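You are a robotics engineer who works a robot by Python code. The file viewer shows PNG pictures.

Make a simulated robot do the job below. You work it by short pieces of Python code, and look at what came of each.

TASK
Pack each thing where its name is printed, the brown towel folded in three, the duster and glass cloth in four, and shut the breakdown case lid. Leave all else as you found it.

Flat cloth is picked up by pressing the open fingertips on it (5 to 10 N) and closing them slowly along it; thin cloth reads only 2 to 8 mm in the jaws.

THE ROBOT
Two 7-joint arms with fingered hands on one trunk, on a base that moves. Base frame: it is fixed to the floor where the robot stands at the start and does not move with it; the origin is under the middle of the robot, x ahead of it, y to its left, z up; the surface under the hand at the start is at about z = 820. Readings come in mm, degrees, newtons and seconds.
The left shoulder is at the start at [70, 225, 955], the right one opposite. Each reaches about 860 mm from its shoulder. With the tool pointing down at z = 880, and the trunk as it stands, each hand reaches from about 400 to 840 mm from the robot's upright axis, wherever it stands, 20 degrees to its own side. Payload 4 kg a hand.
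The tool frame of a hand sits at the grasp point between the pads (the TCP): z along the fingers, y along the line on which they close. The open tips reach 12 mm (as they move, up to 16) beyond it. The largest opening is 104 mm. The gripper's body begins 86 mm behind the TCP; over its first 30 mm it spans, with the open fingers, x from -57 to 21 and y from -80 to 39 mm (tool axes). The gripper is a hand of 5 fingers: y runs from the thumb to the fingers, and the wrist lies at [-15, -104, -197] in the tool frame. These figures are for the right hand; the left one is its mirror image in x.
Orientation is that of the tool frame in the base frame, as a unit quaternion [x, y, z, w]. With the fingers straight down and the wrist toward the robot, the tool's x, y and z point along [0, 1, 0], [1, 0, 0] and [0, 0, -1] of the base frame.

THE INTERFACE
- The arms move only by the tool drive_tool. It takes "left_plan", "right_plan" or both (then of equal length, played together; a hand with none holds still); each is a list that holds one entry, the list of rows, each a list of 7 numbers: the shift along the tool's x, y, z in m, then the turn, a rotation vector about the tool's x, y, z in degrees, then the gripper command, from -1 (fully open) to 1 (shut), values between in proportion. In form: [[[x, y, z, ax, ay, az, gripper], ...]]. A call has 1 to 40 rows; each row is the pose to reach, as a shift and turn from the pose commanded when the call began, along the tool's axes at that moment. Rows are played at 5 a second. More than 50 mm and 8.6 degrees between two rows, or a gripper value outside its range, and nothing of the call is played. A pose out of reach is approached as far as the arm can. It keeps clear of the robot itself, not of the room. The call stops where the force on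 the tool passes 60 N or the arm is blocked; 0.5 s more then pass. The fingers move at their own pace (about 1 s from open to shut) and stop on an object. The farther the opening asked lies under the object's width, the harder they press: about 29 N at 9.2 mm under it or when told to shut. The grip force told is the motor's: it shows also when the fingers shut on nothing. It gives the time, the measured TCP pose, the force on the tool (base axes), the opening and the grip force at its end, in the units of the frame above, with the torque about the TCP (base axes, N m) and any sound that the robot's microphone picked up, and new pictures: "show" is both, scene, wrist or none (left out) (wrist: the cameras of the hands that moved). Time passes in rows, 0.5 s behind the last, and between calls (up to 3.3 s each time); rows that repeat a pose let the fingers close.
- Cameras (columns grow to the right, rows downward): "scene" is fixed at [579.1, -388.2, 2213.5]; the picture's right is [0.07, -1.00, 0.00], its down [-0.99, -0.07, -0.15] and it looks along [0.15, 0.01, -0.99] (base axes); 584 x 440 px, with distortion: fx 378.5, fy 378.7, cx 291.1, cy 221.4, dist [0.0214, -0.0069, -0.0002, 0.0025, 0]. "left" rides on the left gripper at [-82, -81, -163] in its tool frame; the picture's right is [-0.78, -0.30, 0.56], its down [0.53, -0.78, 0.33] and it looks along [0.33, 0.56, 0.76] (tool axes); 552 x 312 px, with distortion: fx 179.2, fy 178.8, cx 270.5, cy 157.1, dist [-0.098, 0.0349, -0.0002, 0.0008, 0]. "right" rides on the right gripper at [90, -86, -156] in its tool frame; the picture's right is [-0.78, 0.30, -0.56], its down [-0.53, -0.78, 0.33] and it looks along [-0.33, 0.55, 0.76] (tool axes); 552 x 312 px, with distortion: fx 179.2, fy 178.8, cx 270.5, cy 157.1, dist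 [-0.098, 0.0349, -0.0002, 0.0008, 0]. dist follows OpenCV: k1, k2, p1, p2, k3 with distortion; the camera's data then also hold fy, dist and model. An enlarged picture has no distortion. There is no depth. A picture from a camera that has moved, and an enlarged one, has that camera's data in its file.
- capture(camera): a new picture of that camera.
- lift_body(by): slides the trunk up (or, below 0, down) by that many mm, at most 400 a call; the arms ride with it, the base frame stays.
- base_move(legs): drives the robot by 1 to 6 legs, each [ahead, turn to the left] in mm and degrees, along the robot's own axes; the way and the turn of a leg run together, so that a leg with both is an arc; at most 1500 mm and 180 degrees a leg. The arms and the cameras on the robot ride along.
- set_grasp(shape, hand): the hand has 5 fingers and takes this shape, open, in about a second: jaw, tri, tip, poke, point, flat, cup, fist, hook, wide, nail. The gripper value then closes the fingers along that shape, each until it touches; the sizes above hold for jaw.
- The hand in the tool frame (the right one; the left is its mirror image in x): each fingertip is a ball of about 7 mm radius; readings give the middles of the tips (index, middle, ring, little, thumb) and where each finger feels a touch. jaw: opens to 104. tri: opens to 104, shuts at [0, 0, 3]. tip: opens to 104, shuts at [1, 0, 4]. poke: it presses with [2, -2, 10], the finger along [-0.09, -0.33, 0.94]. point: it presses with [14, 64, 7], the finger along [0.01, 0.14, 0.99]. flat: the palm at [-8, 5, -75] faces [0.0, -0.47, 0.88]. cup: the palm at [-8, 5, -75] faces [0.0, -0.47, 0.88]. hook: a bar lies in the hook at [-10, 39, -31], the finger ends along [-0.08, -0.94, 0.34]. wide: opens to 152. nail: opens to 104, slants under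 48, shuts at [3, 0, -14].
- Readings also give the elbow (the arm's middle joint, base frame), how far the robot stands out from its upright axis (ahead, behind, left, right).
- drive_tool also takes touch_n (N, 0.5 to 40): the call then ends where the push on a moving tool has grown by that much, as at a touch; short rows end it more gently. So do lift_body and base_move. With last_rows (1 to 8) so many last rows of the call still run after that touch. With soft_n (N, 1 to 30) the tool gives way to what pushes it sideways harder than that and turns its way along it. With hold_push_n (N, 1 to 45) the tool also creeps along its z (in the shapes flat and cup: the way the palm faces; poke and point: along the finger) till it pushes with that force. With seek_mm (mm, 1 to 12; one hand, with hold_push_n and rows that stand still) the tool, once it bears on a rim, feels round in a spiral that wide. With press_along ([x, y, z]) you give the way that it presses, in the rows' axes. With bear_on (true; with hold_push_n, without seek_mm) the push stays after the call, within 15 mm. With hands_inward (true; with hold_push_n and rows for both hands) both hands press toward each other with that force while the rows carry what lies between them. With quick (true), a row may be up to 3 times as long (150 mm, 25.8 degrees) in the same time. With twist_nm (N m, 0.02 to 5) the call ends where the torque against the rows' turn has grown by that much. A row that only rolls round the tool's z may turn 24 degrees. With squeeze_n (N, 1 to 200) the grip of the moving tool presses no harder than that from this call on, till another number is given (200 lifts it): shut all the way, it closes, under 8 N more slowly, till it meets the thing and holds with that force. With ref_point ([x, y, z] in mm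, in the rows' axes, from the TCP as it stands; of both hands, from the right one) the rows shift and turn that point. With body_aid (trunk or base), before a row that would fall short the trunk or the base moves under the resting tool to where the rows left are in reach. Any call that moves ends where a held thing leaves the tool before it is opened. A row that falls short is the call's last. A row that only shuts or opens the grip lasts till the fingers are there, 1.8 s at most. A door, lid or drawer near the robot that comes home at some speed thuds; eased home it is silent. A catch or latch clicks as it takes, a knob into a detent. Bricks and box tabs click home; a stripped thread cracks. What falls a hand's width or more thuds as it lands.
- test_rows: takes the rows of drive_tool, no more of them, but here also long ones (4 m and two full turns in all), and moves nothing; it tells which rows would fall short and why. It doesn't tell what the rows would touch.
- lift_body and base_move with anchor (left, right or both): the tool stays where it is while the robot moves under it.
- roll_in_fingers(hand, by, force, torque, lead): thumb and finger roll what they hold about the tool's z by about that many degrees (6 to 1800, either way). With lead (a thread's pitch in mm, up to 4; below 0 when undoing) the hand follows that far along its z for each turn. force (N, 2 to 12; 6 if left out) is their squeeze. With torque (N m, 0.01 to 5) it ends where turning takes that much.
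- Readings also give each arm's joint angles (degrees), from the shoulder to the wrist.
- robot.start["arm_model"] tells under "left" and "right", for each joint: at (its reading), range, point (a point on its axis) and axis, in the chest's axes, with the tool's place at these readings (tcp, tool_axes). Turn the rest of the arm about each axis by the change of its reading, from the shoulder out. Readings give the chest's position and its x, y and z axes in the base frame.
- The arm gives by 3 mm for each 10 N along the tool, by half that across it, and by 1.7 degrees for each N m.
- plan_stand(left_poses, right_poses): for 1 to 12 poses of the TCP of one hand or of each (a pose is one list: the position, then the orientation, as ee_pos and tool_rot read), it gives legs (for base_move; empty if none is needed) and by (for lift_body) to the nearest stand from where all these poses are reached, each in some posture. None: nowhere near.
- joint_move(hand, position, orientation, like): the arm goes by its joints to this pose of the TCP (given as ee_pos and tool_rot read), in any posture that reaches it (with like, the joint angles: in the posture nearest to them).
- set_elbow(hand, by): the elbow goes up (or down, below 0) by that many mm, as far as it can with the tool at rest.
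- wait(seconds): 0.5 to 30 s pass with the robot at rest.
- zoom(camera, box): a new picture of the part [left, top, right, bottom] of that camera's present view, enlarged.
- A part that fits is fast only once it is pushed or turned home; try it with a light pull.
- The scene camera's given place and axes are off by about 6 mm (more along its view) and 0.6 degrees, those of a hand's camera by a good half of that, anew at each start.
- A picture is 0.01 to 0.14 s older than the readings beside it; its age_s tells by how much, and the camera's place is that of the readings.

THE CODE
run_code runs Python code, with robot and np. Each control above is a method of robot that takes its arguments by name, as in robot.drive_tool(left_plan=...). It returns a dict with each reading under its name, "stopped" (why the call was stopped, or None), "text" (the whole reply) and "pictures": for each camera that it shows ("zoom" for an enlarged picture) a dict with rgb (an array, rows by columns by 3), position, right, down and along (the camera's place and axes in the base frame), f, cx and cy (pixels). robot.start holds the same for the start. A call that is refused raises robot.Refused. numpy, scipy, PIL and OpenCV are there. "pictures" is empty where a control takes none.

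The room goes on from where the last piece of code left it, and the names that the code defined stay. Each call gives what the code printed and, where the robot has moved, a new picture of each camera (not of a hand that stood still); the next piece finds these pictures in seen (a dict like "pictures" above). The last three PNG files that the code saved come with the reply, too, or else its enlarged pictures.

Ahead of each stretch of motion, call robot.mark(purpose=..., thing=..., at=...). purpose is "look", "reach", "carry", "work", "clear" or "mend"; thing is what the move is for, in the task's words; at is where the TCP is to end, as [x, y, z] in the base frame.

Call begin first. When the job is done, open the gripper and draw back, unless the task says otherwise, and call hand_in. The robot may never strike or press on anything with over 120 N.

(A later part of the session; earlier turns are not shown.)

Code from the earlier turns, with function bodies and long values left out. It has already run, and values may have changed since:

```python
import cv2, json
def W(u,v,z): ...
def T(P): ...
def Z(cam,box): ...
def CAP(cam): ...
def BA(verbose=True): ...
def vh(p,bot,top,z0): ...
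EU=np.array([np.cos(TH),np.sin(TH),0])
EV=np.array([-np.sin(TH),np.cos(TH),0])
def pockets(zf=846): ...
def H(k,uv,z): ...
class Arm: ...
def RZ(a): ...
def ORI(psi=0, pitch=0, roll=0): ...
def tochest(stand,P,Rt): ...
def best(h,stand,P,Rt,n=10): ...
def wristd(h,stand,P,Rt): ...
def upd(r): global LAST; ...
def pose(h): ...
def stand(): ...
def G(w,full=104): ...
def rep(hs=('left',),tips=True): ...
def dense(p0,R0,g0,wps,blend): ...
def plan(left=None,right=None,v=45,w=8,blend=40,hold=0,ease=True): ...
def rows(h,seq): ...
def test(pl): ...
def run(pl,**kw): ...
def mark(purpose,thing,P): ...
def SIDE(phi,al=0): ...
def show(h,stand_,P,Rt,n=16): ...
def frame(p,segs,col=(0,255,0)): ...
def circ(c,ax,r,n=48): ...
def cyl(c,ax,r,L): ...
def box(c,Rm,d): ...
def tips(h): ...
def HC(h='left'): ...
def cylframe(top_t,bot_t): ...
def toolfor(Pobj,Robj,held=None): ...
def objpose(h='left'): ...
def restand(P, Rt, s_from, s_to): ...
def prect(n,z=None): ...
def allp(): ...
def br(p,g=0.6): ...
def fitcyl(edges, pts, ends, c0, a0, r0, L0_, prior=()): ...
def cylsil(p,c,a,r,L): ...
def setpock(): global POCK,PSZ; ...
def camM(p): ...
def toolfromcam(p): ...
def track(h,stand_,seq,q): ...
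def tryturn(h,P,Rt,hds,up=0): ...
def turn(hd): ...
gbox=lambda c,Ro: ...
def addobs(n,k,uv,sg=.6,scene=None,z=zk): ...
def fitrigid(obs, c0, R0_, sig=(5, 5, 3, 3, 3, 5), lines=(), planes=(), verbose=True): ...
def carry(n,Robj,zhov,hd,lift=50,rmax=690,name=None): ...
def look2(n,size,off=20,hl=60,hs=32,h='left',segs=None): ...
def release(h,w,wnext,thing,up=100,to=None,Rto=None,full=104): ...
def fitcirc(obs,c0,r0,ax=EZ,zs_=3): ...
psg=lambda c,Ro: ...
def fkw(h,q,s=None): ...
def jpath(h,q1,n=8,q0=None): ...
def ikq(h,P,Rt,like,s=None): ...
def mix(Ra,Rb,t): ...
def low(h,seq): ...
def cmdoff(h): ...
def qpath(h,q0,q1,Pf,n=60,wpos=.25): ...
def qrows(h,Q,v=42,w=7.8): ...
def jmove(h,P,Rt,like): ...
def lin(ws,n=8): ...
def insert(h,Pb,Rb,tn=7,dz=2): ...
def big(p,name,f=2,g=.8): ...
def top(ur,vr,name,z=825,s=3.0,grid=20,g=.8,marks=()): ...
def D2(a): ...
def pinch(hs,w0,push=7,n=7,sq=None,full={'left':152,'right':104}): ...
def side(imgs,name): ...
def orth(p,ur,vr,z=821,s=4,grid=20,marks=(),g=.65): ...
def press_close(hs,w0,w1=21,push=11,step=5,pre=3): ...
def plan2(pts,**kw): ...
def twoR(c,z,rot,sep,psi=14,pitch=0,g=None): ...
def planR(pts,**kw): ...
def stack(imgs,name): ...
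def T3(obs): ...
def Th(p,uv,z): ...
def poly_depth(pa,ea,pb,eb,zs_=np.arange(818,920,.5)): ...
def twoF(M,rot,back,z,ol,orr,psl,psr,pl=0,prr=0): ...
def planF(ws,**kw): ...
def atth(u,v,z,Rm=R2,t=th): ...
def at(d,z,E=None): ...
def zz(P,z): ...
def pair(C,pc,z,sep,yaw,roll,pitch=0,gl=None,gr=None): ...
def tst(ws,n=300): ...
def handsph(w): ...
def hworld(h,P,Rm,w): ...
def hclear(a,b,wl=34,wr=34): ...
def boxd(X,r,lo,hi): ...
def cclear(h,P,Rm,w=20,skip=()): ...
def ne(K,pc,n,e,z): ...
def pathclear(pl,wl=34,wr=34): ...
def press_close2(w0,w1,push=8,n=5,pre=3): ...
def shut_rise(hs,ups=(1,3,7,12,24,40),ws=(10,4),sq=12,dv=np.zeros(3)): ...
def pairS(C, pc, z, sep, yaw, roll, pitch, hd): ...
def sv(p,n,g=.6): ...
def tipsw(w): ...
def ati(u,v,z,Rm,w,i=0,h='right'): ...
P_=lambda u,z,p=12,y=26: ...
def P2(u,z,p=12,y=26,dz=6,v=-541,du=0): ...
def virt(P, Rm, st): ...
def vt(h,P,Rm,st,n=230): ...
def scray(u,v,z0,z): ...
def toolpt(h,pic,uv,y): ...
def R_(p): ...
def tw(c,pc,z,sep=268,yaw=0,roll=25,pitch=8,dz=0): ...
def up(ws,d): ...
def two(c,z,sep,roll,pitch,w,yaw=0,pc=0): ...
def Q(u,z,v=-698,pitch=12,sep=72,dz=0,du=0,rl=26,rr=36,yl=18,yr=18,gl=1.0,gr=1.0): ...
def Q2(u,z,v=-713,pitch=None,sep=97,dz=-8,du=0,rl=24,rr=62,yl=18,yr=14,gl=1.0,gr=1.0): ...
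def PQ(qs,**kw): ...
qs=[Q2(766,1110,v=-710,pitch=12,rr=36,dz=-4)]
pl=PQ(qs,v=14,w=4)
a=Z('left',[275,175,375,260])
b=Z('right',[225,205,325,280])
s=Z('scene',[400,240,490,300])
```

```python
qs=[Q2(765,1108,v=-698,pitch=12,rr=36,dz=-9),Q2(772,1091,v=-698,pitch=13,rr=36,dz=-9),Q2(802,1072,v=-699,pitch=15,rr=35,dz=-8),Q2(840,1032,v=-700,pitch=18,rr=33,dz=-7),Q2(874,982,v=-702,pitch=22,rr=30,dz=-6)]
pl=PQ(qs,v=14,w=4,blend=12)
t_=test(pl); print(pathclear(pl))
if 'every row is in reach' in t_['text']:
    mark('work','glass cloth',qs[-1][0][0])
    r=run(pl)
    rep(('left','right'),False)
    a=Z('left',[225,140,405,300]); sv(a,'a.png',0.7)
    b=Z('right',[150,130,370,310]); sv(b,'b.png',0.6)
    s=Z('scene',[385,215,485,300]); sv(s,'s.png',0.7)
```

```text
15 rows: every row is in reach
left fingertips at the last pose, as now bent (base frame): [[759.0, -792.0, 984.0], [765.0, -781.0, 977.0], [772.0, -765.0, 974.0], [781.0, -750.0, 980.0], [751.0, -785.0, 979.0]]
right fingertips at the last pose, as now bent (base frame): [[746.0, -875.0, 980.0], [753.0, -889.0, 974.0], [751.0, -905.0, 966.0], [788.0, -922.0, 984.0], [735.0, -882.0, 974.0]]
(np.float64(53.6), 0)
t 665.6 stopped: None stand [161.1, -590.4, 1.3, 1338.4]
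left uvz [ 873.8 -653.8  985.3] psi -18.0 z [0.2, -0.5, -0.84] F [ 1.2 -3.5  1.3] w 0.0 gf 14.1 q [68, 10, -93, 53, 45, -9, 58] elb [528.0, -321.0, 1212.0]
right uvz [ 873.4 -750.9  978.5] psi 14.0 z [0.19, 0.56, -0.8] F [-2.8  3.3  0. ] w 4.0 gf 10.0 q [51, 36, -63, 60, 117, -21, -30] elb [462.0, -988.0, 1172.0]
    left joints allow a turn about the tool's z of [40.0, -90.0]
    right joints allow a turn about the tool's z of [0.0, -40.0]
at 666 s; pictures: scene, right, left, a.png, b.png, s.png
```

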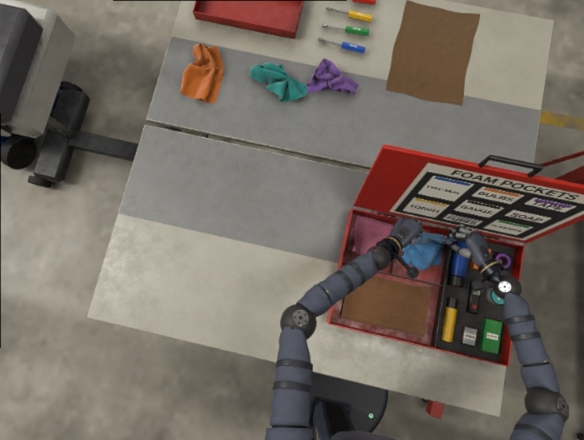

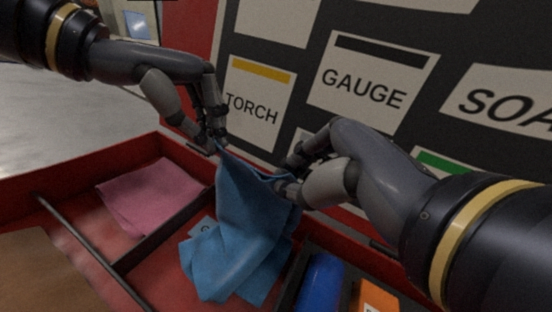

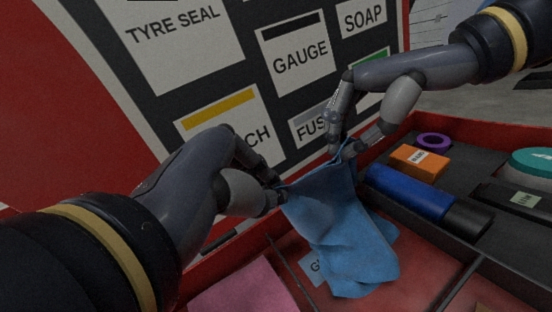

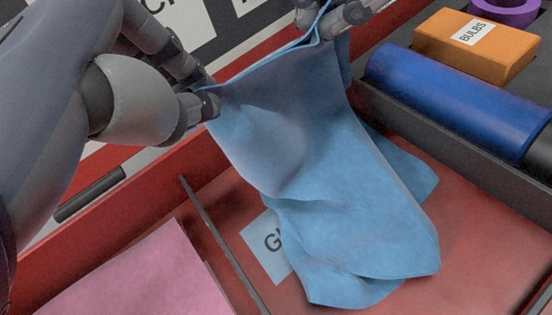

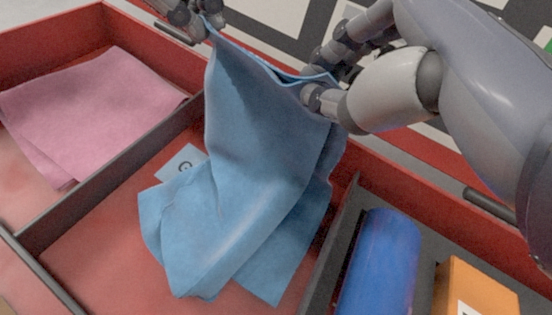

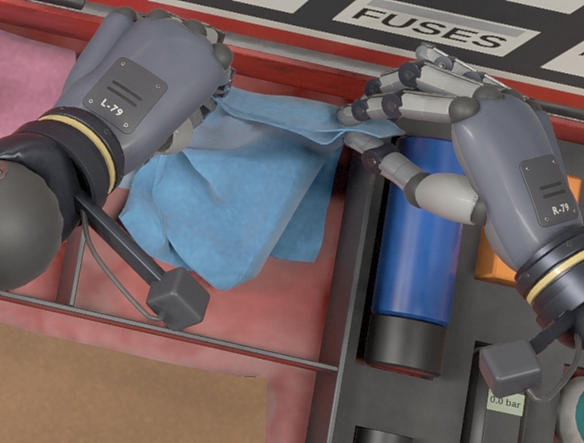

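```python
a=Z('left',[285,190,415,305]); sv(a,'a.png',0.7)
b=Z('right',[165,200,305,312]); sv(b,'b.png',0.6)
top((720,930),(-610,-830),'t.png',z=830,s=4.0)
```

```text
Traceback (most recent call last):
  File "code309", line 3, in <module>
    top((720,930),(-610,-830),'t.png',z=830,s=4.0)
    ~~~^^^^^^^^^^^^^^^^^^^^^^^^^^^^^^^^^^^^^^^^^^^
  File "code87", line 10, in top
    tl_=[br(p,g) for p in tiles_for(ur,vr,z,step=(60,45))];return ortho(tl_,ur,vr,z,s,grid,name,marks)
                                                                  ~~~~~^^^^^^^^^^^^^^^^^^^^^^^^^^^^^^^
  File "code5", line 31, in ortho
    im=cv2.remap(np.ascontiguousarray(p['rgb']),uv[...,0],uv[...,1],cv2.INTER_CUBIC)
cv2.error: OpenCV(4.12.0) /io/opencv/modules/imgproc/src/imgwarp.cpp:1703: error: (-215:Assertion failed) !_map1.empty() in function 'remap'
at 666 s; pictures: a.png, b.png
```

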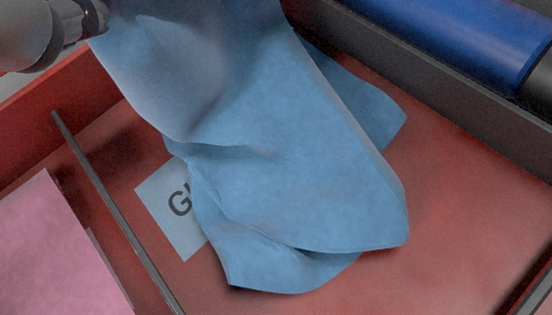

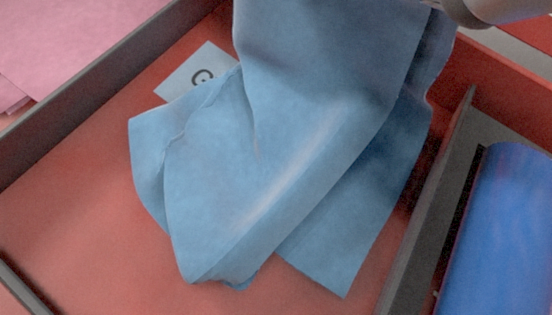

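```python
for nm,pa,pb in [('Bleft corner',(232,288),(130,120)),('B right',(405,118),(345,297)),('A right',(408,243),(187,283)),('kink',(188,157),(240,66))]:
    print(nm,T3([(a,pa),(b,pb)]))
for uv in [(305,292),(360,255),(190,190),(240,225),(310,252),(400,190),(295,30)]:
    print(uv,np.round(Th(a,uv,832)[:2]))
for uv in [(135,180),(170,240),(275,252),(240,290),(255,275),(185,135),(165,165),(430,110)]:
    print(uv,np.round(Th(b,uv,832)[:2]))
top((720,930),(-830,-610),'t.png',z=830,s=4.0)
a2=Z('left',[320,235,405,305]); sv(a2,'a.png',0.8)
b2=Z('right',[170,205,250,305]); sv(b2,'b.png',0.7)
```

```text
Bleft corner (array([ 799.6, -650.2,  839.8]), array([0.8, 0.8]))
B right (array([ 802.1, -792.2,  825.1]), array([0.1, 0.1]))
A right (array([ 765.7, -728.3,  839.6]), array([0.2, 0.2]))
kink (array([ 857.9, -675.9,  840. ]), array([1.2, 1.2]))
(305, 292) [ 780. -678.]
(360, 255) [ 775. -710.]
(190, 190) [ 846. -666.]
(240, 225) [ 817. -675.]
(310, 252) [ 789. -693.]
(400, 190) [ 781. -750.]
(295, 30) [ 879. -796.]
(135, 180) [ 784. -674.]
(170, 240) [ 775. -708.]
(275, 252) [ 797. -753.]
(240, 290) [ 777. -749.]
(255, 275) [ 785. -751.]
(185, 135) [ 813. -677.]
(165, 165) [ 796. -680.]
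(430, 110) [ 910. -792.]
at 666 s; pictures: t.png, a.png, b.png
```

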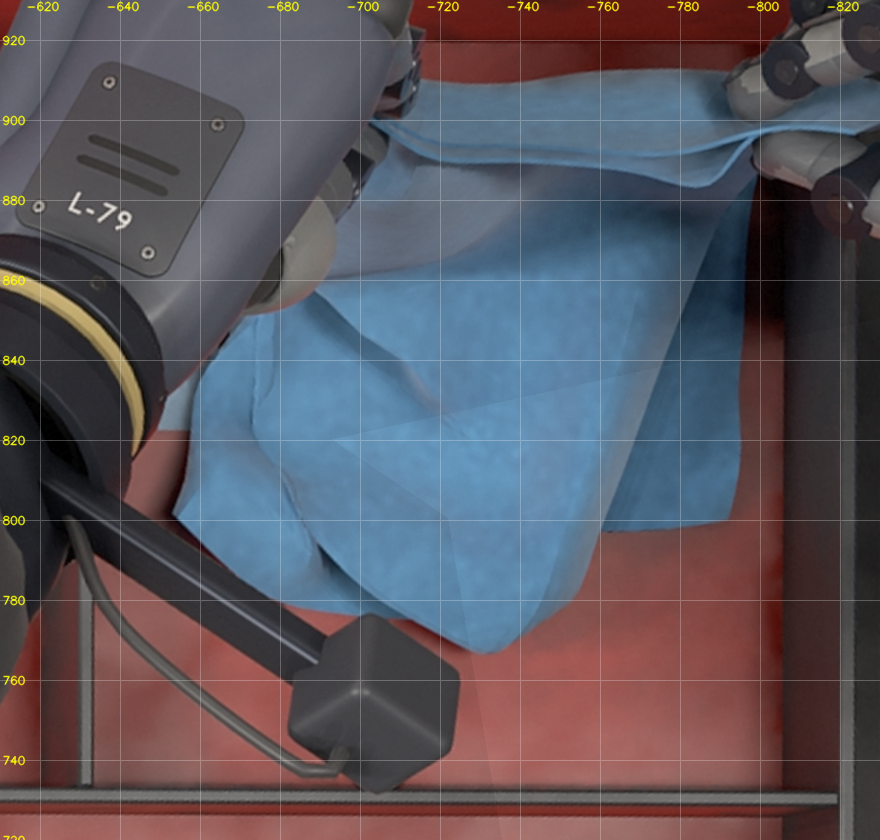

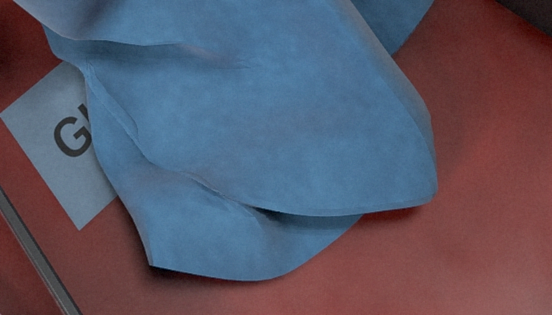

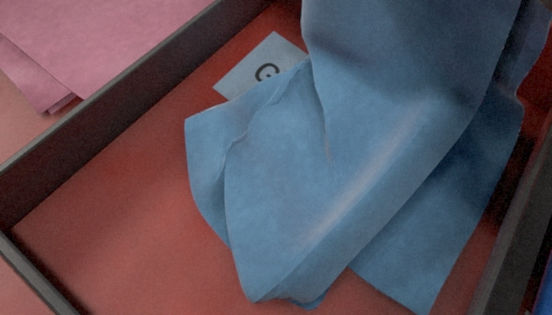

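```python
from PIL import Image
def avgz(cam,box,n=4):
    ps=[Z(cam,box) for _ in range(n)]
    p=dict(ps[0]); p['rgb']=np.mean([q['rgb'].astype(float) for q in ps],0)
    return p
def svc(p,name,f=2,lo=1,hi=99.5,g=0.9):
    im=p['rgb'].astype(float); a_,b_=np.percentile(im,lo),np.percentile(im,hi)
    im=np.clip((im-a_)/(b_-a_),0,1)**g
    im=cv2.resize((im*255).astype(np.uint8),None,fx=f,fy=f,interpolation=cv2.INTER_CUBIC)
    Image.fromarray(im).save(name)
a2=avgz('left',[315,240,405,302]); svc(a2,'a.png')
b2=avgz('right',[170,225,250,308]); svc(b2,'b.png',f=3)
s2=avgz('scene',[398,238,452,276]); svc(s2,'s.png')
```

```text
at 666 s; pictures: a.png, b.png, s.png
```

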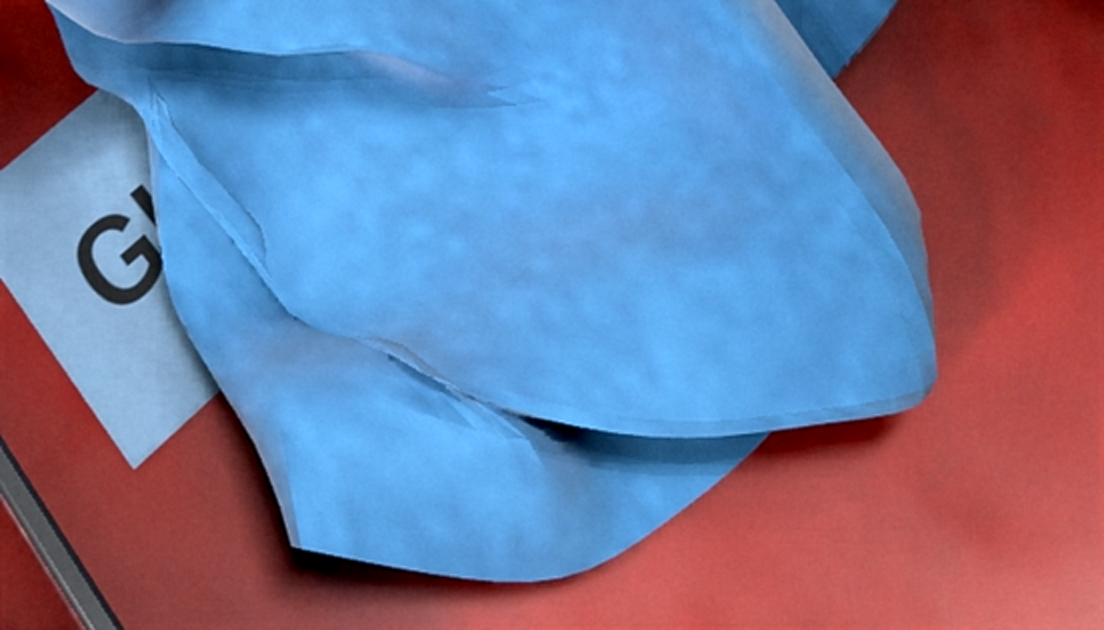

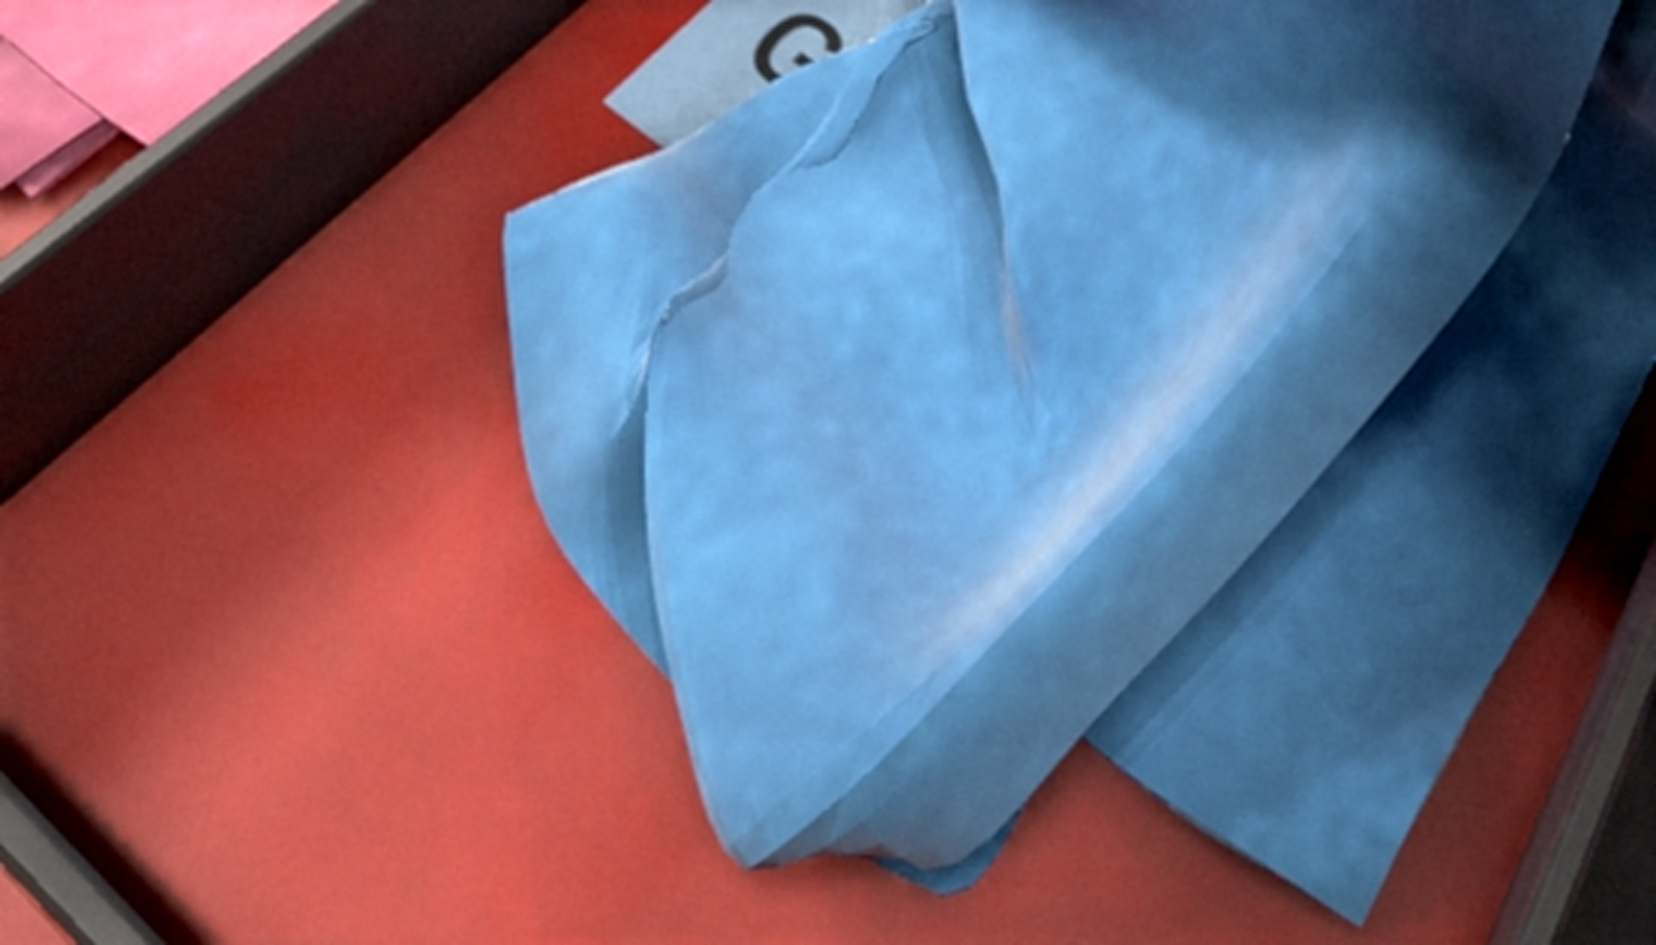

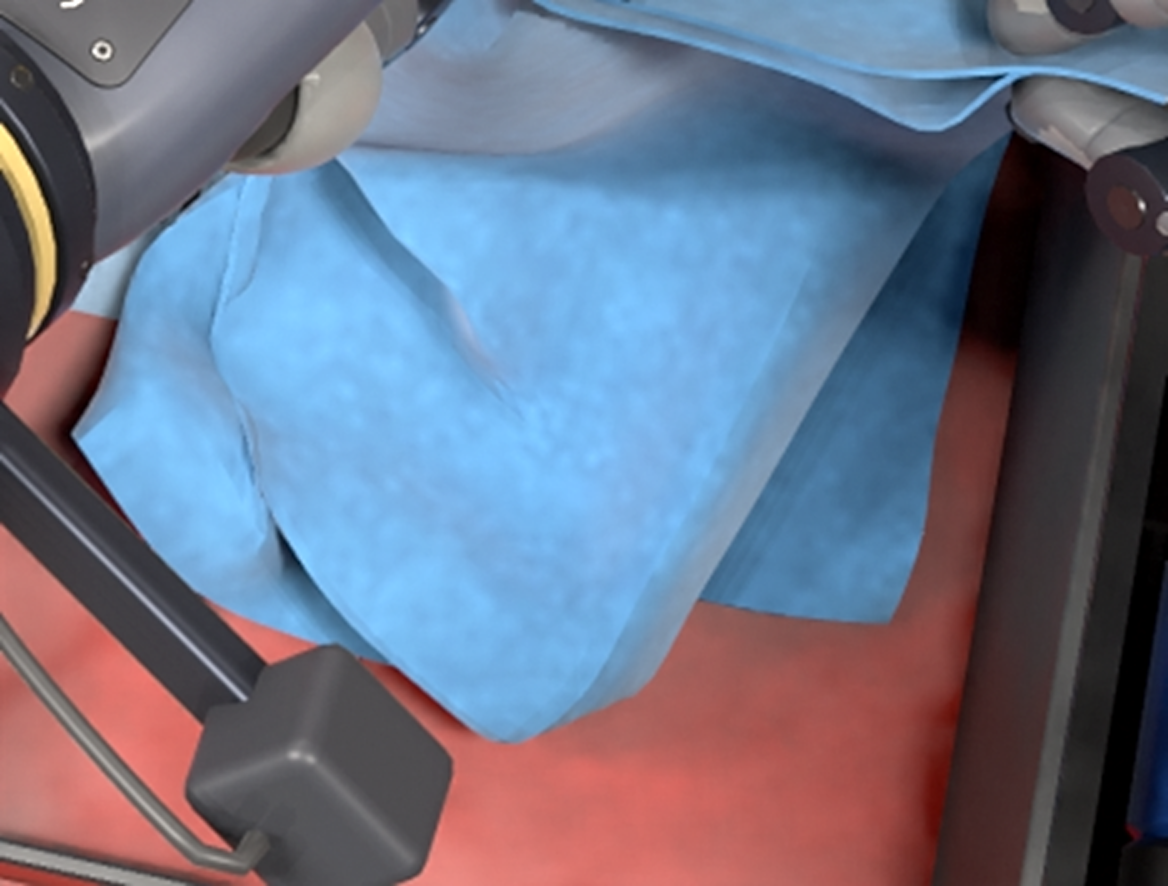

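```python
def tiles(cam,box,nx,ny,n=2):
    l,t,r_,b_=box; w=(r_-l)/nx; h=(b_-t)/ny; out=[]
    for i in range(nx):
        for j in range(ny):
            out.append(avgz(cam,[max(0,l+i*w-4),max(0,t+j*h-3),min(552,l+(i+1)*w+4),min(312,t+(j+1)*h+3)],n))
    return out
TL=tiles('left',[280,165,410,305],2,3); TR=tiles('right',[170,150,310,312],2,3)
def projp(p,X):
    d=X-np.array(p['position']); zc=d@np.array(p['along'])
    return p['cx']+p['f']*(d@np.array(p['right']))/zc, p['cy']+p['f']*(d@np.array(p['down']))/zc
def samp(ts,X):
    out=np.zeros(X.shape[:-1],np.float32); best=np.full(X.shape[:-1],-1e9,np.float32)
    for p in ts:
        x,y=projp(p,X); hh,ww=p['rgb'].shape[:2]
        m=np.minimum(np.minimum(x,ww-1-x),np.minimum(y,hh-1-y))
        g=np.log(p['rgb'][...,1:].mean(-1).astype(np.float32)+5)
        im=cv2.remap(g,x.astype(np.float32),y.astype(np.float32),cv2.INTER_LINEAR)
        k=m>best; out[k]=im[k]; best[k]=m[k]
    return out,best>0
us=np.arange(900,750,-0.5); vs=np.arange(-635,-805,-0.5)
UU,VV=np.meshgrid(us,vs,indexing='ij')
o0=np.array(W(0,0,0)); 
def XX(z): return o0+UU[...,None]*np.array(EU)+VV[...,None]*np.array(EV)+z*np.array([0,0,1.])
zs=np.arange(820,905,1.5); sc=[]
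for z in zs:
    X=XX(z); A_,ma=samp(TL,X); B_,mb=samp(TR,X)
    def bp(i): return cv2.GaussianBlur(i,(0,0),1.2)-cv2.GaussianBlur(i,(0,0),6)
    A_=np.clip(bp(A_),-.04,.04); B_=np.clip(bp(B_),-.04,.04)
    gb=lambda i: cv2.GaussianBlur(i,(0,0),9)
    sc.append(gb(A_*B_)/np.sqrt(gb(A_*A_)*gb(B_*B_)+1e-12)*ma*mb)
sc=np.array(sc); zi=zs[sc.argmax(0)]; cf=sc.max(0)
col=cv2.applyColorMap(((zi-820)/85*255).astype(np.uint8),cv2.COLORMAP_TURBO)[...,::-1].copy(); col[cf<0.45]=0
col=cv2.resize(col,None,fx=3,fy=3,interpolation=cv2.INTER_NEAREST)
for u in range(760,900,10):
    for v in range(-640,-801,-10):
        i=int((900-u)*2); j=int((-635-v)*2)
        if cf[i,j]>0.45: cv2.putText(col,str(int(zi[i,j])),(j*3-15,i*3+4),cv2.FONT_HERSHEY_SIMPLEX,0.45,(255,255,255),1)
for u in range(760,900,20): cv2.putText(col,str(u),(0,int((900-u)*6)),cv2.FONT_HERSHEY_SIMPLEX,0.5,(255,255,0),1)
for v in range(-660,-801,-20): cv2.putText(col,str(v),(int((-635-v)*6)-20,14),cv2.FONT_HERSHEY_SIMPLEX,0.5,(255,255,0),1)
Image.fromarray(col).save('hm.png')
```

```text
at 666 s; pictures: hm.png
```

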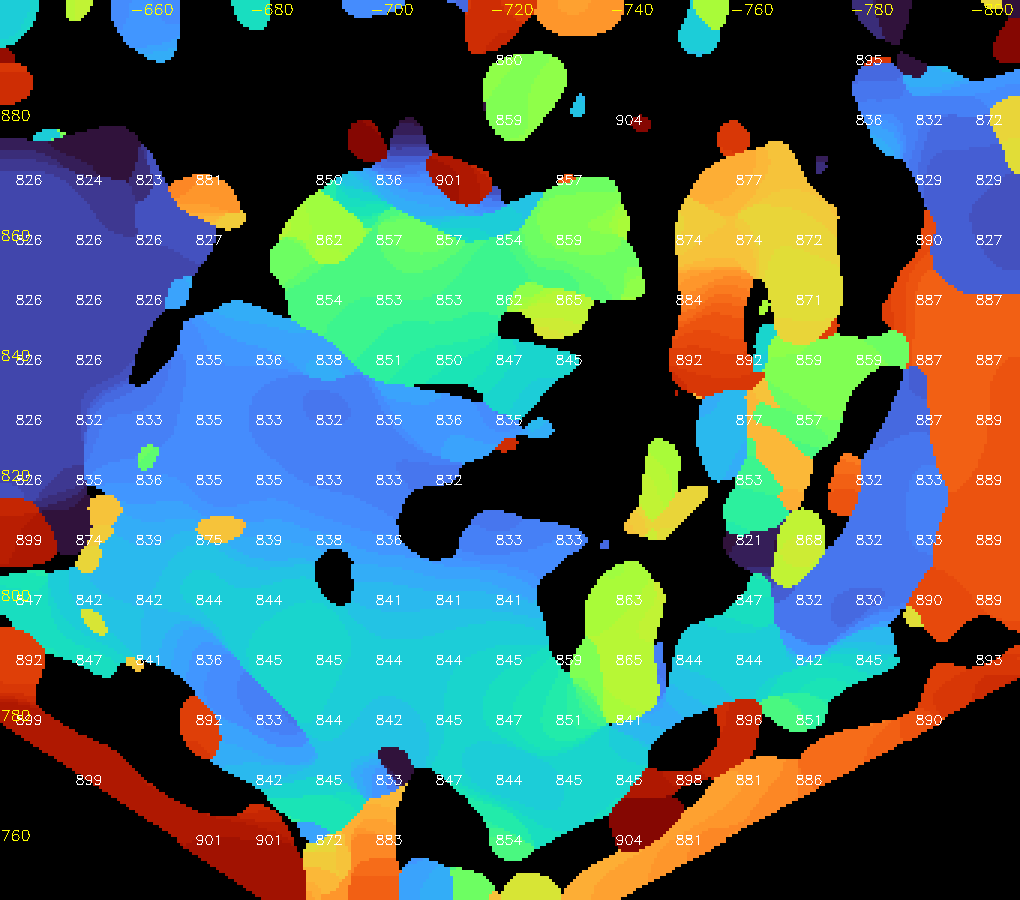

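```python
def tloc(h):
    P,Rm=pose(h)[:2]
    return (np.array(tips(h))-P)@Rm if np.abs(np.array(tips(h))).max()>300 else np.array(tips(h))
print(np.round(tips('left'),1)); print(np.round(tips('right'),1))
P_,R_=pose('left')[:2]; print(type(R_),np.shape(R_))
```

```text
[[ 758.3 -792.2  984.8]
 [ 764.  -781.8  977.5]
 [ 770.8 -765.1  974. ]
 [ 780.5 -749.9  980.2]
 [ 750.1 -785.5  978.7]]
[[ 745.4 -875.2  980.4]
 [ 752.5 -888.3  974.3]
 [ 750.3 -903.9  965.8]
 [ 787.9 -921.6  984.1]
 [ 734.1 -881.9  974. ]]
<class 'numpy.ndarray'> (3, 3)
at 666 s; pictures: none, as the robot has not moved
```

```python
def loc(h):
    P,Rm=pose(h)[:2]; return (np.array(tips(h))-P)@Rm
LL,LR=loc('left'),loc('right'); print(np.round(LL,1)); print(np.round(LR,1))
def thumb_at(Lc,u,v,z,Rm): return np.array(W(u,v,z))-Rm@Lc[4]
for ps in (-18,-5,10):
  for p in (22,30,36):
    for rl in (-15,-8,0):
        Rl=ORI(ps,p,rl); P=thumb_at(LL,790,-673,836,Rl)
        print('L',ps,p,rl,cclear('left',P,Rl,2,skip=('floor',)),np.round((P+LL@Rl.T)[:,2]))
for ps in (14,28):
  for p in (24,30):
    for rr in (8,14,20):
        Rr=ORI(ps,p,rr); P=thumb_at(LR,812,-724,836,Rr);P2=thumb_at(LR,836,-750,836,Rr)
        print('R',ps,p,rr,cclear('right',P,Rr,4),cclear('right',P2,Rr,4),np.round((P+LR@Rr.T)[:,2]))
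```

```text
[[ -3.2   3.6   3.7]
 [ 10.5   1.1   5. ]
 [ 27.9  -1.7  -0.1]
 [ 42.1   2.2 -12.1]
 [ -0.5  -8.3   4.3]]
[[  5.6   5.7   3.5]
 [-10.2   9.    3.5]
 [-26.8   2.6   1.5]
 [-42.9  42.9 -12. ]
 [ -0.2  -7.7   2. ]]
L -18 22 -15 ('divV', 0.6) [842. 836. 836. 844. 836.]
L -18 22 -8 ('divV', 1.7) [841. 837. 839. 849. 836.]
L -18 22 0 ('divV', 2.7) [841. 839. 843. 855. 836.]
L -18 30 -15 ('divV', -0.2) [843. 838. 837. 845. 836.]
L -18 30 -8 ('divV', 0.9) [843. 839. 840. 850. 836.]
L -18 30 0 ('divU', -0.4) [842. 840. 843. 855. 836.]
L -18 36 -15 ('divU', -5.1) [844. 839. 837. 846. 836.]
L -18 36 -8 ('divU', -2.6) [844. 840. 840. 851. 836.]
L -18 36 0 ('divU', -5.2) [843. 841. 843. 855. 836.]
L -5 22 -15 ('divV', -6.3) [842. 836. 836. 844. 836.]
L -5 22 -8 ('divV', -3.1) [841. 837. 839. 849. 836.]
L -5 22 0 ('divV', -1.5) [841. 839. 843. 855. 836.]
L -5 30 -15 ('divV', -5.0) [843. 838. 837. 845. 836.]
L -5 30 -8 ('divV', -3.3) [843. 839. 840. 850. 836.]
L -5 30 0 ('divU', -2.1) [842. 840. 843. 855. 836.]
L -5 36 -15 ('divU', -5.2) [844. 839. 837. 846. 836.]
L -5 36 -8 ('divU', -6.4) [844. 840. 840. 851. 836.]
L -5 36 0 ('divU', -7.3) [843. 841. 843. 855. 836.]
L 10 22 -15 ('divV', -8.3) [842. 836. 836. 844. 836.]
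L 10 22 -8 ('divV', -5.8) [841. 837. 839. 849. 836.]
L 10 22 0 ('divV', -3.6) [841. 839. 843. 855. 836.]
L 10 30 -15 ('divV', -6.7) [843. 838. 837. 845. 836.]
L 10 30 -8 ('divV', -5.4) [843. 839. 840. 850. 836.]
L 10 30 0 ('divV', -3.0) [842. 840. 843. 855. 836.]
L 10 36 -15 ('divU', -8.0) [844. 839. 837. 846. 836.]
L 10 36 -8 ('divU', -7.5) [844. 840. 840. 851. 836.]
L 10 36 0 ('divU', -6.3) [843. 841. 843. 855. 836.]
R 14 24 8 ('floor', 0.2) ('floor', 0.2) [841. 840. 837. 864. 836.]
R 14 24 14 ('floor', 0.2) ('floor', 0.2) [841. 839. 835. 860. 836.]
R 14 24 20 ('floor', 0.3) ('items', -6.4) [842. 838. 832. 855. 836.]
R 14 30 8 ('floor', 0.0) ('floor', 0.0) [842. 842. 838. 868. 836.]
R 14 30 14 ('floor', 0.1) ('items', -5.0) [843. 841. 836. 864. 836.]
R 14 30 20 ('items', -6.5) ('items', -11.3) [843. 840. 834. 860. 836.]
R 28 24 8 ('floor', 0.2) ('floor', 0.2) [841. 840. 837. 864. 836.]
R 28 24 14 ('floor', 0.2) ('items', -0.1) [841. 839. 835. 860. 836.]
R 28 24 20 ('floor', 0.3) ('items', -6.4) [842. 838. 832. 855. 836.]
R 28 30 8 ('floor', 0.0) ('items', -1.2) [842. 842. 838. 868. 836.]
R 28 30 14 ('items', -4.5) ('items', -5.4) [843. 841. 836. 864. 836.]
R 28 30 20 ('items', -10.0) ('items', -11.3) [843. 840. 834. 860. 836.]
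at 666 s; pictures: none, as the robot has not moved
```

```python
Rl=ORI(-28,22,-8); Rr=ORI(14,21,8)
Pl=thumb_at(LL,791,-675,868,Rl); Pr=thumb_at(LR,813,-727,868,Rr)
print(cclear('left',Pl-[0,0,32],Rl,2,skip=('floor',)),cclear('right',Pr-[0,0,32],Rr,4,skip=('floor',)),hclear((Pl,Rl),(Pr,Rr),2,4))
mid=Q2(850,935,v=-702,pitch=22,rl=16,rr=19,yl=23,sep=85,dz=-4)
pl=plan(left=[mid[0],(Pl,Rl,1.0)],right=[mid[1],(Pr,Rr,1.0)],v=14,w=4,blend=25)
t_=test(pl); print(pathclear(pl,2,4))
```

```text
('divV', 8.7) ('divU', 19.9) (np.float64(-8.6), 32, 32)
12 rows: every row is in reach
left fingertips at the last pose, as now bent (base frame): [[680.0, -802.0, 873.0], [687.0, -790.0, 869.0], [695.0, -774.0, 871.0], [704.0, -762.0, 881.0], [673.0, -793.0, 868.0]]
right fingertips at the last pose, as now bent (base frame): [[698.0, -842.0, 872.0], [703.0, -859.0, 870.0], [699.0, -875.0, 869.0], [733.0, -890.0, 893.0], [685.0, -849.0, 868.0]]
(np.float64(-8.6), 11)
at 666 s; pictures: scene
```

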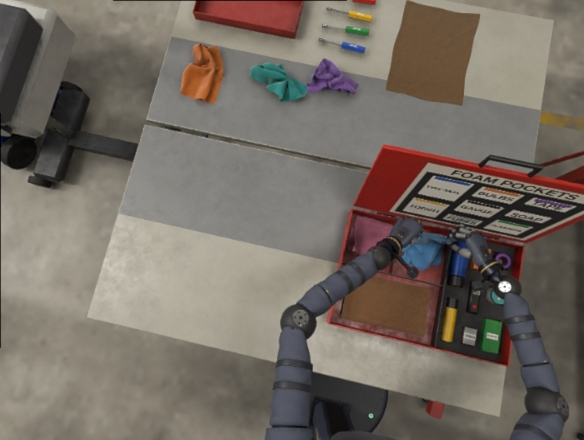

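```python
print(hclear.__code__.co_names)
res=[]
for psl in (-35,-28,-18,-8):
 for rl in (-8,-14,-20):
  for pl_ in (15,22):
   Rl=ORI(psl,pl_,rl); Pl=thumb_at(LL,790,-675,836,Rl); cl=cclear('left',Pl,Rl,2,skip=('floor',))[1]
   if cl<3: continue
   for psr in (-10,0,14,28):
    for rr in (8,14,20):
     for pr in (12,21):
      Rr=ORI(psr,pr,rr); Pr=thumb_at(LR,814,-727,836,Rr); P2=thumb_at(LR,836,-750,836,Rr)
      cr=min(cclear('right',Pr,Rr,4,skip=('floor',))[1],cclear('right',P2,Rr,4,skip=('floor',))[1])
      hc=hclear((Pl,Rl),(Pr,Rr),2,4)[0]
      res.append((round(min(cl,cr,hc),1),psl,pl_,rl,psr,pr,rr,cl,cr,round(hc,1)))
res.sort(reverse=True)
for x in res[:15]: print(x)
```

```text
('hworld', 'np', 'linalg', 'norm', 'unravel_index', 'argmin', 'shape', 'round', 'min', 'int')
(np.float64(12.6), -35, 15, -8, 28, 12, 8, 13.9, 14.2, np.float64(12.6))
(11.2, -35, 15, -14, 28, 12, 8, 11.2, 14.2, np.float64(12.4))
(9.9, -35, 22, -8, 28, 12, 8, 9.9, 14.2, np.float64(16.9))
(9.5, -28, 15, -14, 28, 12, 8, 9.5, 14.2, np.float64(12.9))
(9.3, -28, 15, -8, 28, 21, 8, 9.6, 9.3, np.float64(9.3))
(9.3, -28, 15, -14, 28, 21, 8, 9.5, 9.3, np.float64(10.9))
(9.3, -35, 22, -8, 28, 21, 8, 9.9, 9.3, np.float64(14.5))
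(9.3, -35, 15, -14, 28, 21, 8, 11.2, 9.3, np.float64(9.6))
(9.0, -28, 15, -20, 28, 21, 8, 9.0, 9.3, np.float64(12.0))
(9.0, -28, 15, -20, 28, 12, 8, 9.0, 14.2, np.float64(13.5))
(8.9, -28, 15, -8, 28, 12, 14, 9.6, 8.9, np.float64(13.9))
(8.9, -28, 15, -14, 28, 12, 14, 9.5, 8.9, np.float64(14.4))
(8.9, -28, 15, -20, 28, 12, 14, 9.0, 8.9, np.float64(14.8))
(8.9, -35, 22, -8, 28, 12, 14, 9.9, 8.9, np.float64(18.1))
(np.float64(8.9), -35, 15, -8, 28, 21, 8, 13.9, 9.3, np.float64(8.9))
at 666 s; pictures: none, as the robot has not moved
```

```python
Rl=ORI(-32,20,-10); Rr=ORI(28,17,9)
Pl=thumb_at(LL,790,-674,866,Rl); Pr=thumb_at(LR,814,-727,868,Rr)
print(cclear('left',Pl-[0,0,30],Rl,2,skip=('floor',)),cclear('right',Pr-[0,0,32],Rr,4,skip=('floor',)),hclear((Pl,Rl),(Pr,Rr),2,4))
mid=Q2(850,935,v=-702,pitch=21,rl=17,rr=19,yl=25,yr=21,sep=85,dz=-4)
pl=plan(left=[mid[0],(Pl,Rl,1.0)],right=[mid[1],(Pr,Rr,1.0)],v=14,w=4,blend=25)
t_=test(pl); pc_=pathclear(pl,2,4); print(pc_)
if 'every row is in reach' in t_['text'] and pc_[0]>6:
    mark('mend','glass cloth',Pl)
    r=run(pl)
    rep(('left','right'),False)
    a=Z('left',[225,130,385,280]); sv(a,'a.png',0.7)
    b=Z('right',[170,130,350,290]); sv(b,'b.png',0.6)
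```

```text
('divV', 10.3) ('items', 24.7) (np.float64(14.9), 1, 1)
12 rows: every row is in reach
left fingertips at the last pose, as now bent (base frame): [[678.0, -801.0, 871.0], [686.0, -790.0, 866.0], [696.0, -775.0, 868.0], [706.0, -763.0, 878.0], [672.0, -792.0, 866.0]]
right fingertips at the last pose, as now bent (base frame): [[697.0, -839.0, 871.0], [706.0, -854.0, 869.0], [706.0, -871.0, 868.0], [745.0, -877.0, 890.0], [686.0, -850.0, 868.0]]
(np.float64(14.9), 11)
t 668.7 stopped: None stand [160.9, -590.7, 1.3, 1338.4]
left uvz [ 796.7 -675.2  872.7] psi -32.3 z [0.2, -0.32, -0.93] F [ 2.5 -1.   3. ] w 0.0 gf 14.3 q [53, 7, -86, 54, 23, -14, 51] elb [489.0, -338.0, 1141.0]
right uvz [ 820.6 -724.5  872.2] psi 27.8 z [0.18, 0.28, -0.94] F [-0.8 -0.5  0.4] w 4.0 gf 9.7 q [68, 32, -114, 64, 102, 5, -3] elb [504.0, -969.0, 1224.0]
    left joints allow a turn about the tool's z of [40.0, -60.0]
    right joints allow a turn about the tool's z of [0.0, 0.0]
at 669 s; pictures: scene, right, left, a.png, b.png
```

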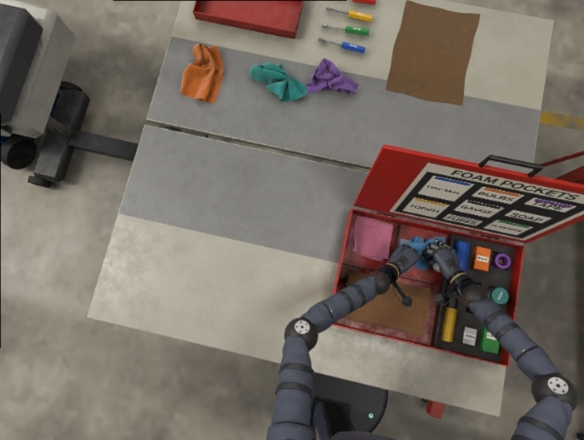

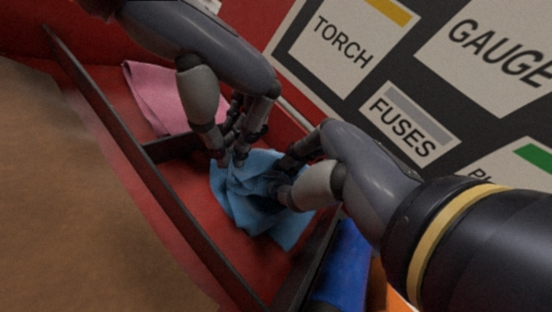

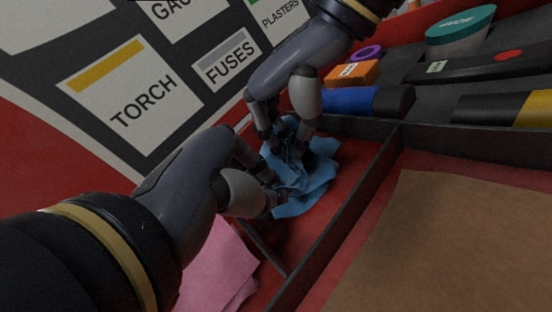

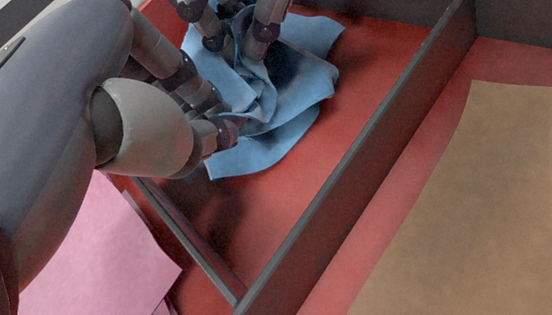

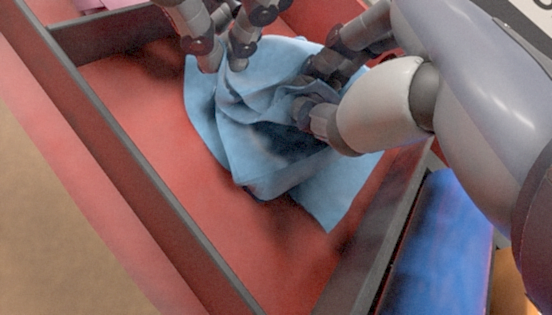

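```python
def svm(p,name,pts,f=2,g=0.7):
    im=p['rgb'].astype(float); im=np.clip(im/np.percentile(im,99.7),0,1)**g
    im=cv2.resize((im*255).astype(np.uint8),None,fx=f,fy=f,interpolation=cv2.INTER_CUBIC).copy()
    for i,q in enumerate(pts):
        x,y=projp(p,np.array(W(*q))); cv2.circle(im,(int(x*f),int(y*f)),5,(255,255,0),1); cv2.putText(im,str(i),(int(x*f)+6,int(y*f)),cv2.FONT_HERSHEY_SIMPLEX,0.5,(255,255,0),1)
    Image.fromarray(im).save(name)
pts=[(790,-674,835),(814,-727,835),(836,-750,835)]
a=avgz('left',[250,130,360,225],3); svm(a,'a.png',pts)
b=avgz('right',[200,140,320,255],3); svm(b,'b.png',pts)
```

```text
at 669 s; pictures: a.png, b.png
```

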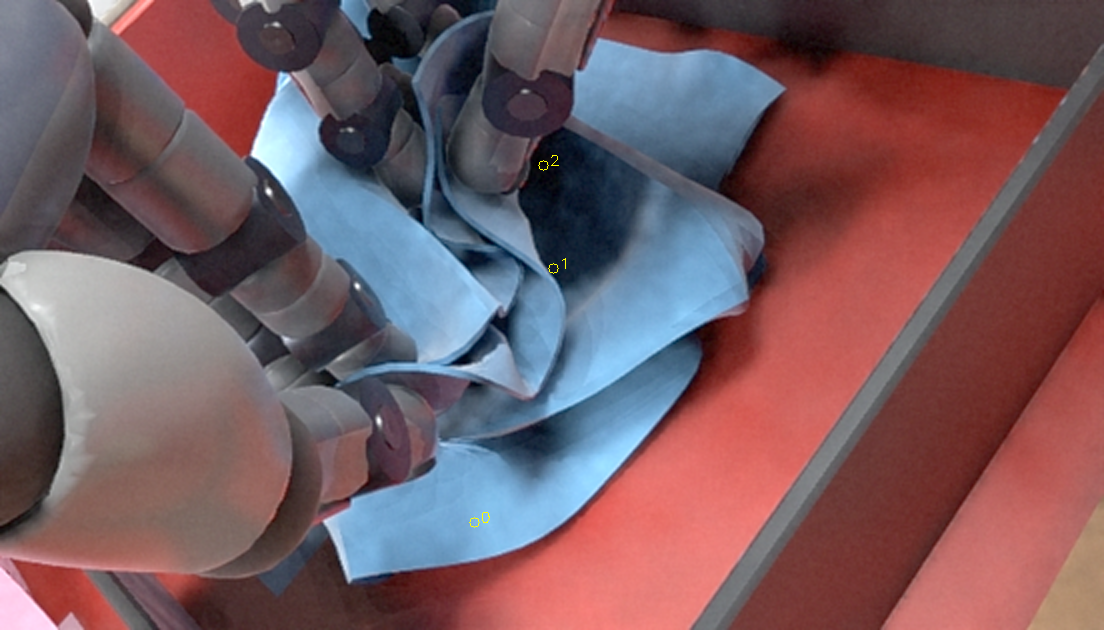

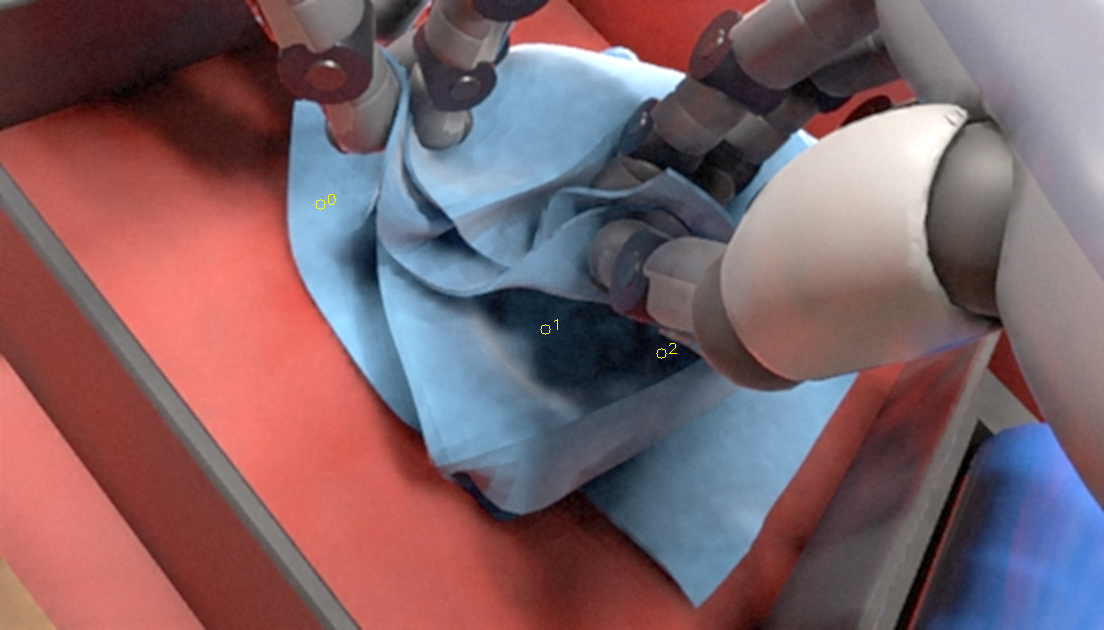

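```python
Pl=thumb_at(LL,788,-670,842,Rl); Pr=thumb_at(LR,812,-724,844,Rr)
pl=plan(left=[(Pl,Rl,1.0)],right=[(Pr,Rr,1.0)],v=8,w=4)
mark('mend','glass cloth',Pr)
r=run(pl,touch_n=8)
rep(('left','right'),False)
if r['stopped'] is None:
    z7=[0,0,0,0,0,0,1.0]
    r=robot.drive_tool(left_plan=[[z7]*5],right_plan=[[z7]*5],hold_push_n=5); upd(r)
    rep(('left','right'),False)
    print(np.round([T(t) for t in tips('left')])); print(np.round([T(t) for t in tips('right')]))
    print(r['text'][:1500])
a=avgz('left',[250,130,360,225],2); svm(a,'a.png',pts)
b=avgz('right',[200,140,320,255],2); svm(b,'b.png',pts)
```

```text
t 670.3 stopped: None stand [160.9, -590.2, 1.3, 1337.8]
left uvz [ 793.9 -671.6  848.9] psi -32.2 z [0.19, -0.32, -0.93] F [-1.5 -0.7  0.5] w 0.0 gf 14.2 q [52, 5, -87, 49, 23, -10, 51] elb [484.0, -347.0, 1133.0]
right uvz [ 818.9 -720.5  848.7] psi 27.9 z [0.18, 0.27, -0.94] F [-0.6 -0.8  1.5] w 4.0 gf 10.0 q [63, 31, -108, 60, 82, 4, 12] elb [498.0, -960.0, 1199.0]
    left joints allow a turn about the tool's z of [40.0, -50.0]
    right joints allow a turn about the tool's z of [0.0, 0.0]
t 671.6 stopped: None stand [160.2, -590.4, 1.3, 1337.8]
left uvz [ 794.8 -673.5  845.5] psi -32.1 z [0.19, -0.32, -0.93] F [-1.1 -0.3  2.4] w 0.0 gf 14.1 q [51, 4, -87, 47, 23, -9, 51] elb [484.0, -353.0, 1132.0]
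right uvz [ 819.2 -719.3  842.2] psi 27.9 z [0.18, 0.27, -0.94] F [-0.8  0.5  1.7] w 4.0 gf 10.1 q [64, 29, -112, 58, 80, 6, 16] elb [503.0, -952.0, 1200.0]
    left_mean force [-1.39, 0.03, 1.7]
    right_mean force [-0.05, 0.21, 0.62]
    left joints allow a turn about the tool's z of [30.0, -50.0]
    right joints allow a turn about the tool's z of [0.0, -40.0]
[[ 797. -679.  844.]
 [ 803. -667.  840.]
 [ 809. -650.  841.]
 [ 818. -637.  851.]
 [ 789. -671.  839.]]
[[ 822. -711.  841.]
 [ 832. -725.  840.]
 [ 835. -741.  838.]
 [ 875. -740.  860.]
 [ 813. -722.  838.]]
clock: 671.6
left_ee_pos: [675.5, -793.1, 845.5]
left_tool_rot: [0.901, 0.391, -0.006, 0.191]
left_wrist_force: [-1.1, -0.1, 2.4]
left_mean force: [-1.39, 0.03, 1.7]
left_wrist_torque: [-0.05, -0.09, 0.0]
left_width: 0.0
left_gripper_force: 14.1
left_shape: wide
left_fingertips: [[-3.2, 3.6, 3.7], [10.5, 1.1, 5.0], [27.9, -1.7, -0.1], [42.1, 2.2, -12.1], [-0.5, -8.3, 4.3]]
left_joint angles: [51.4, 4.3, -87.3, 47.4, 23.4, -9.0, 50.7]
left_elbow: [421.0, -427.0, 1132.0]
right_ee_pos: [692.2, -842.2, 842.2]
right_tool_rot: [0.566, 0.807, 0.166, 0.024]
right_wrist_force: [-0.7, 0.6, 1.7]
right_mean force: [-0.05, 0.21, 0.62]
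right_wrist_torque: [-0.26, -0.15, -0.13]
right_width: 4.0
right_gripper_force: 10.1
right_shape: jaw
right_fingertips: [[5.6, 5.7, 3.5], [-11.5, 7.8, 3.2], [-26.8, 2.6, 1.5], [-42.9, 42.9, -12.0], [0.1, -7.4, 2.3]]
right_joint angles: [63.9, 29.2, -112.2, 57.9, 80.5, 6.1, 16.5]
right_elbow: [342.0, -1021.0, 1200.0]
left joints allow a turn about the tool's z of: [30.0, -50.0]
right joints allow a turn about the tool's z of: [0.0, -40.0]
trunk travel left (down, up): [-833.0, 107.0]
robot x, y, heading: [61.4, -607.5, -8.0]
stands out: [720.0, 270.0, 310.0, 450.0]
chest position: [62.7, -608.5, 1337.8]
chest axes: [[0.9902, -0.1396, 0.0004], [0.1396, 0.9902, 0.0], [-0.0004, 0.0, 1.0]]
at 672 s; pictures: scene, right, left, a.png, b.png
```

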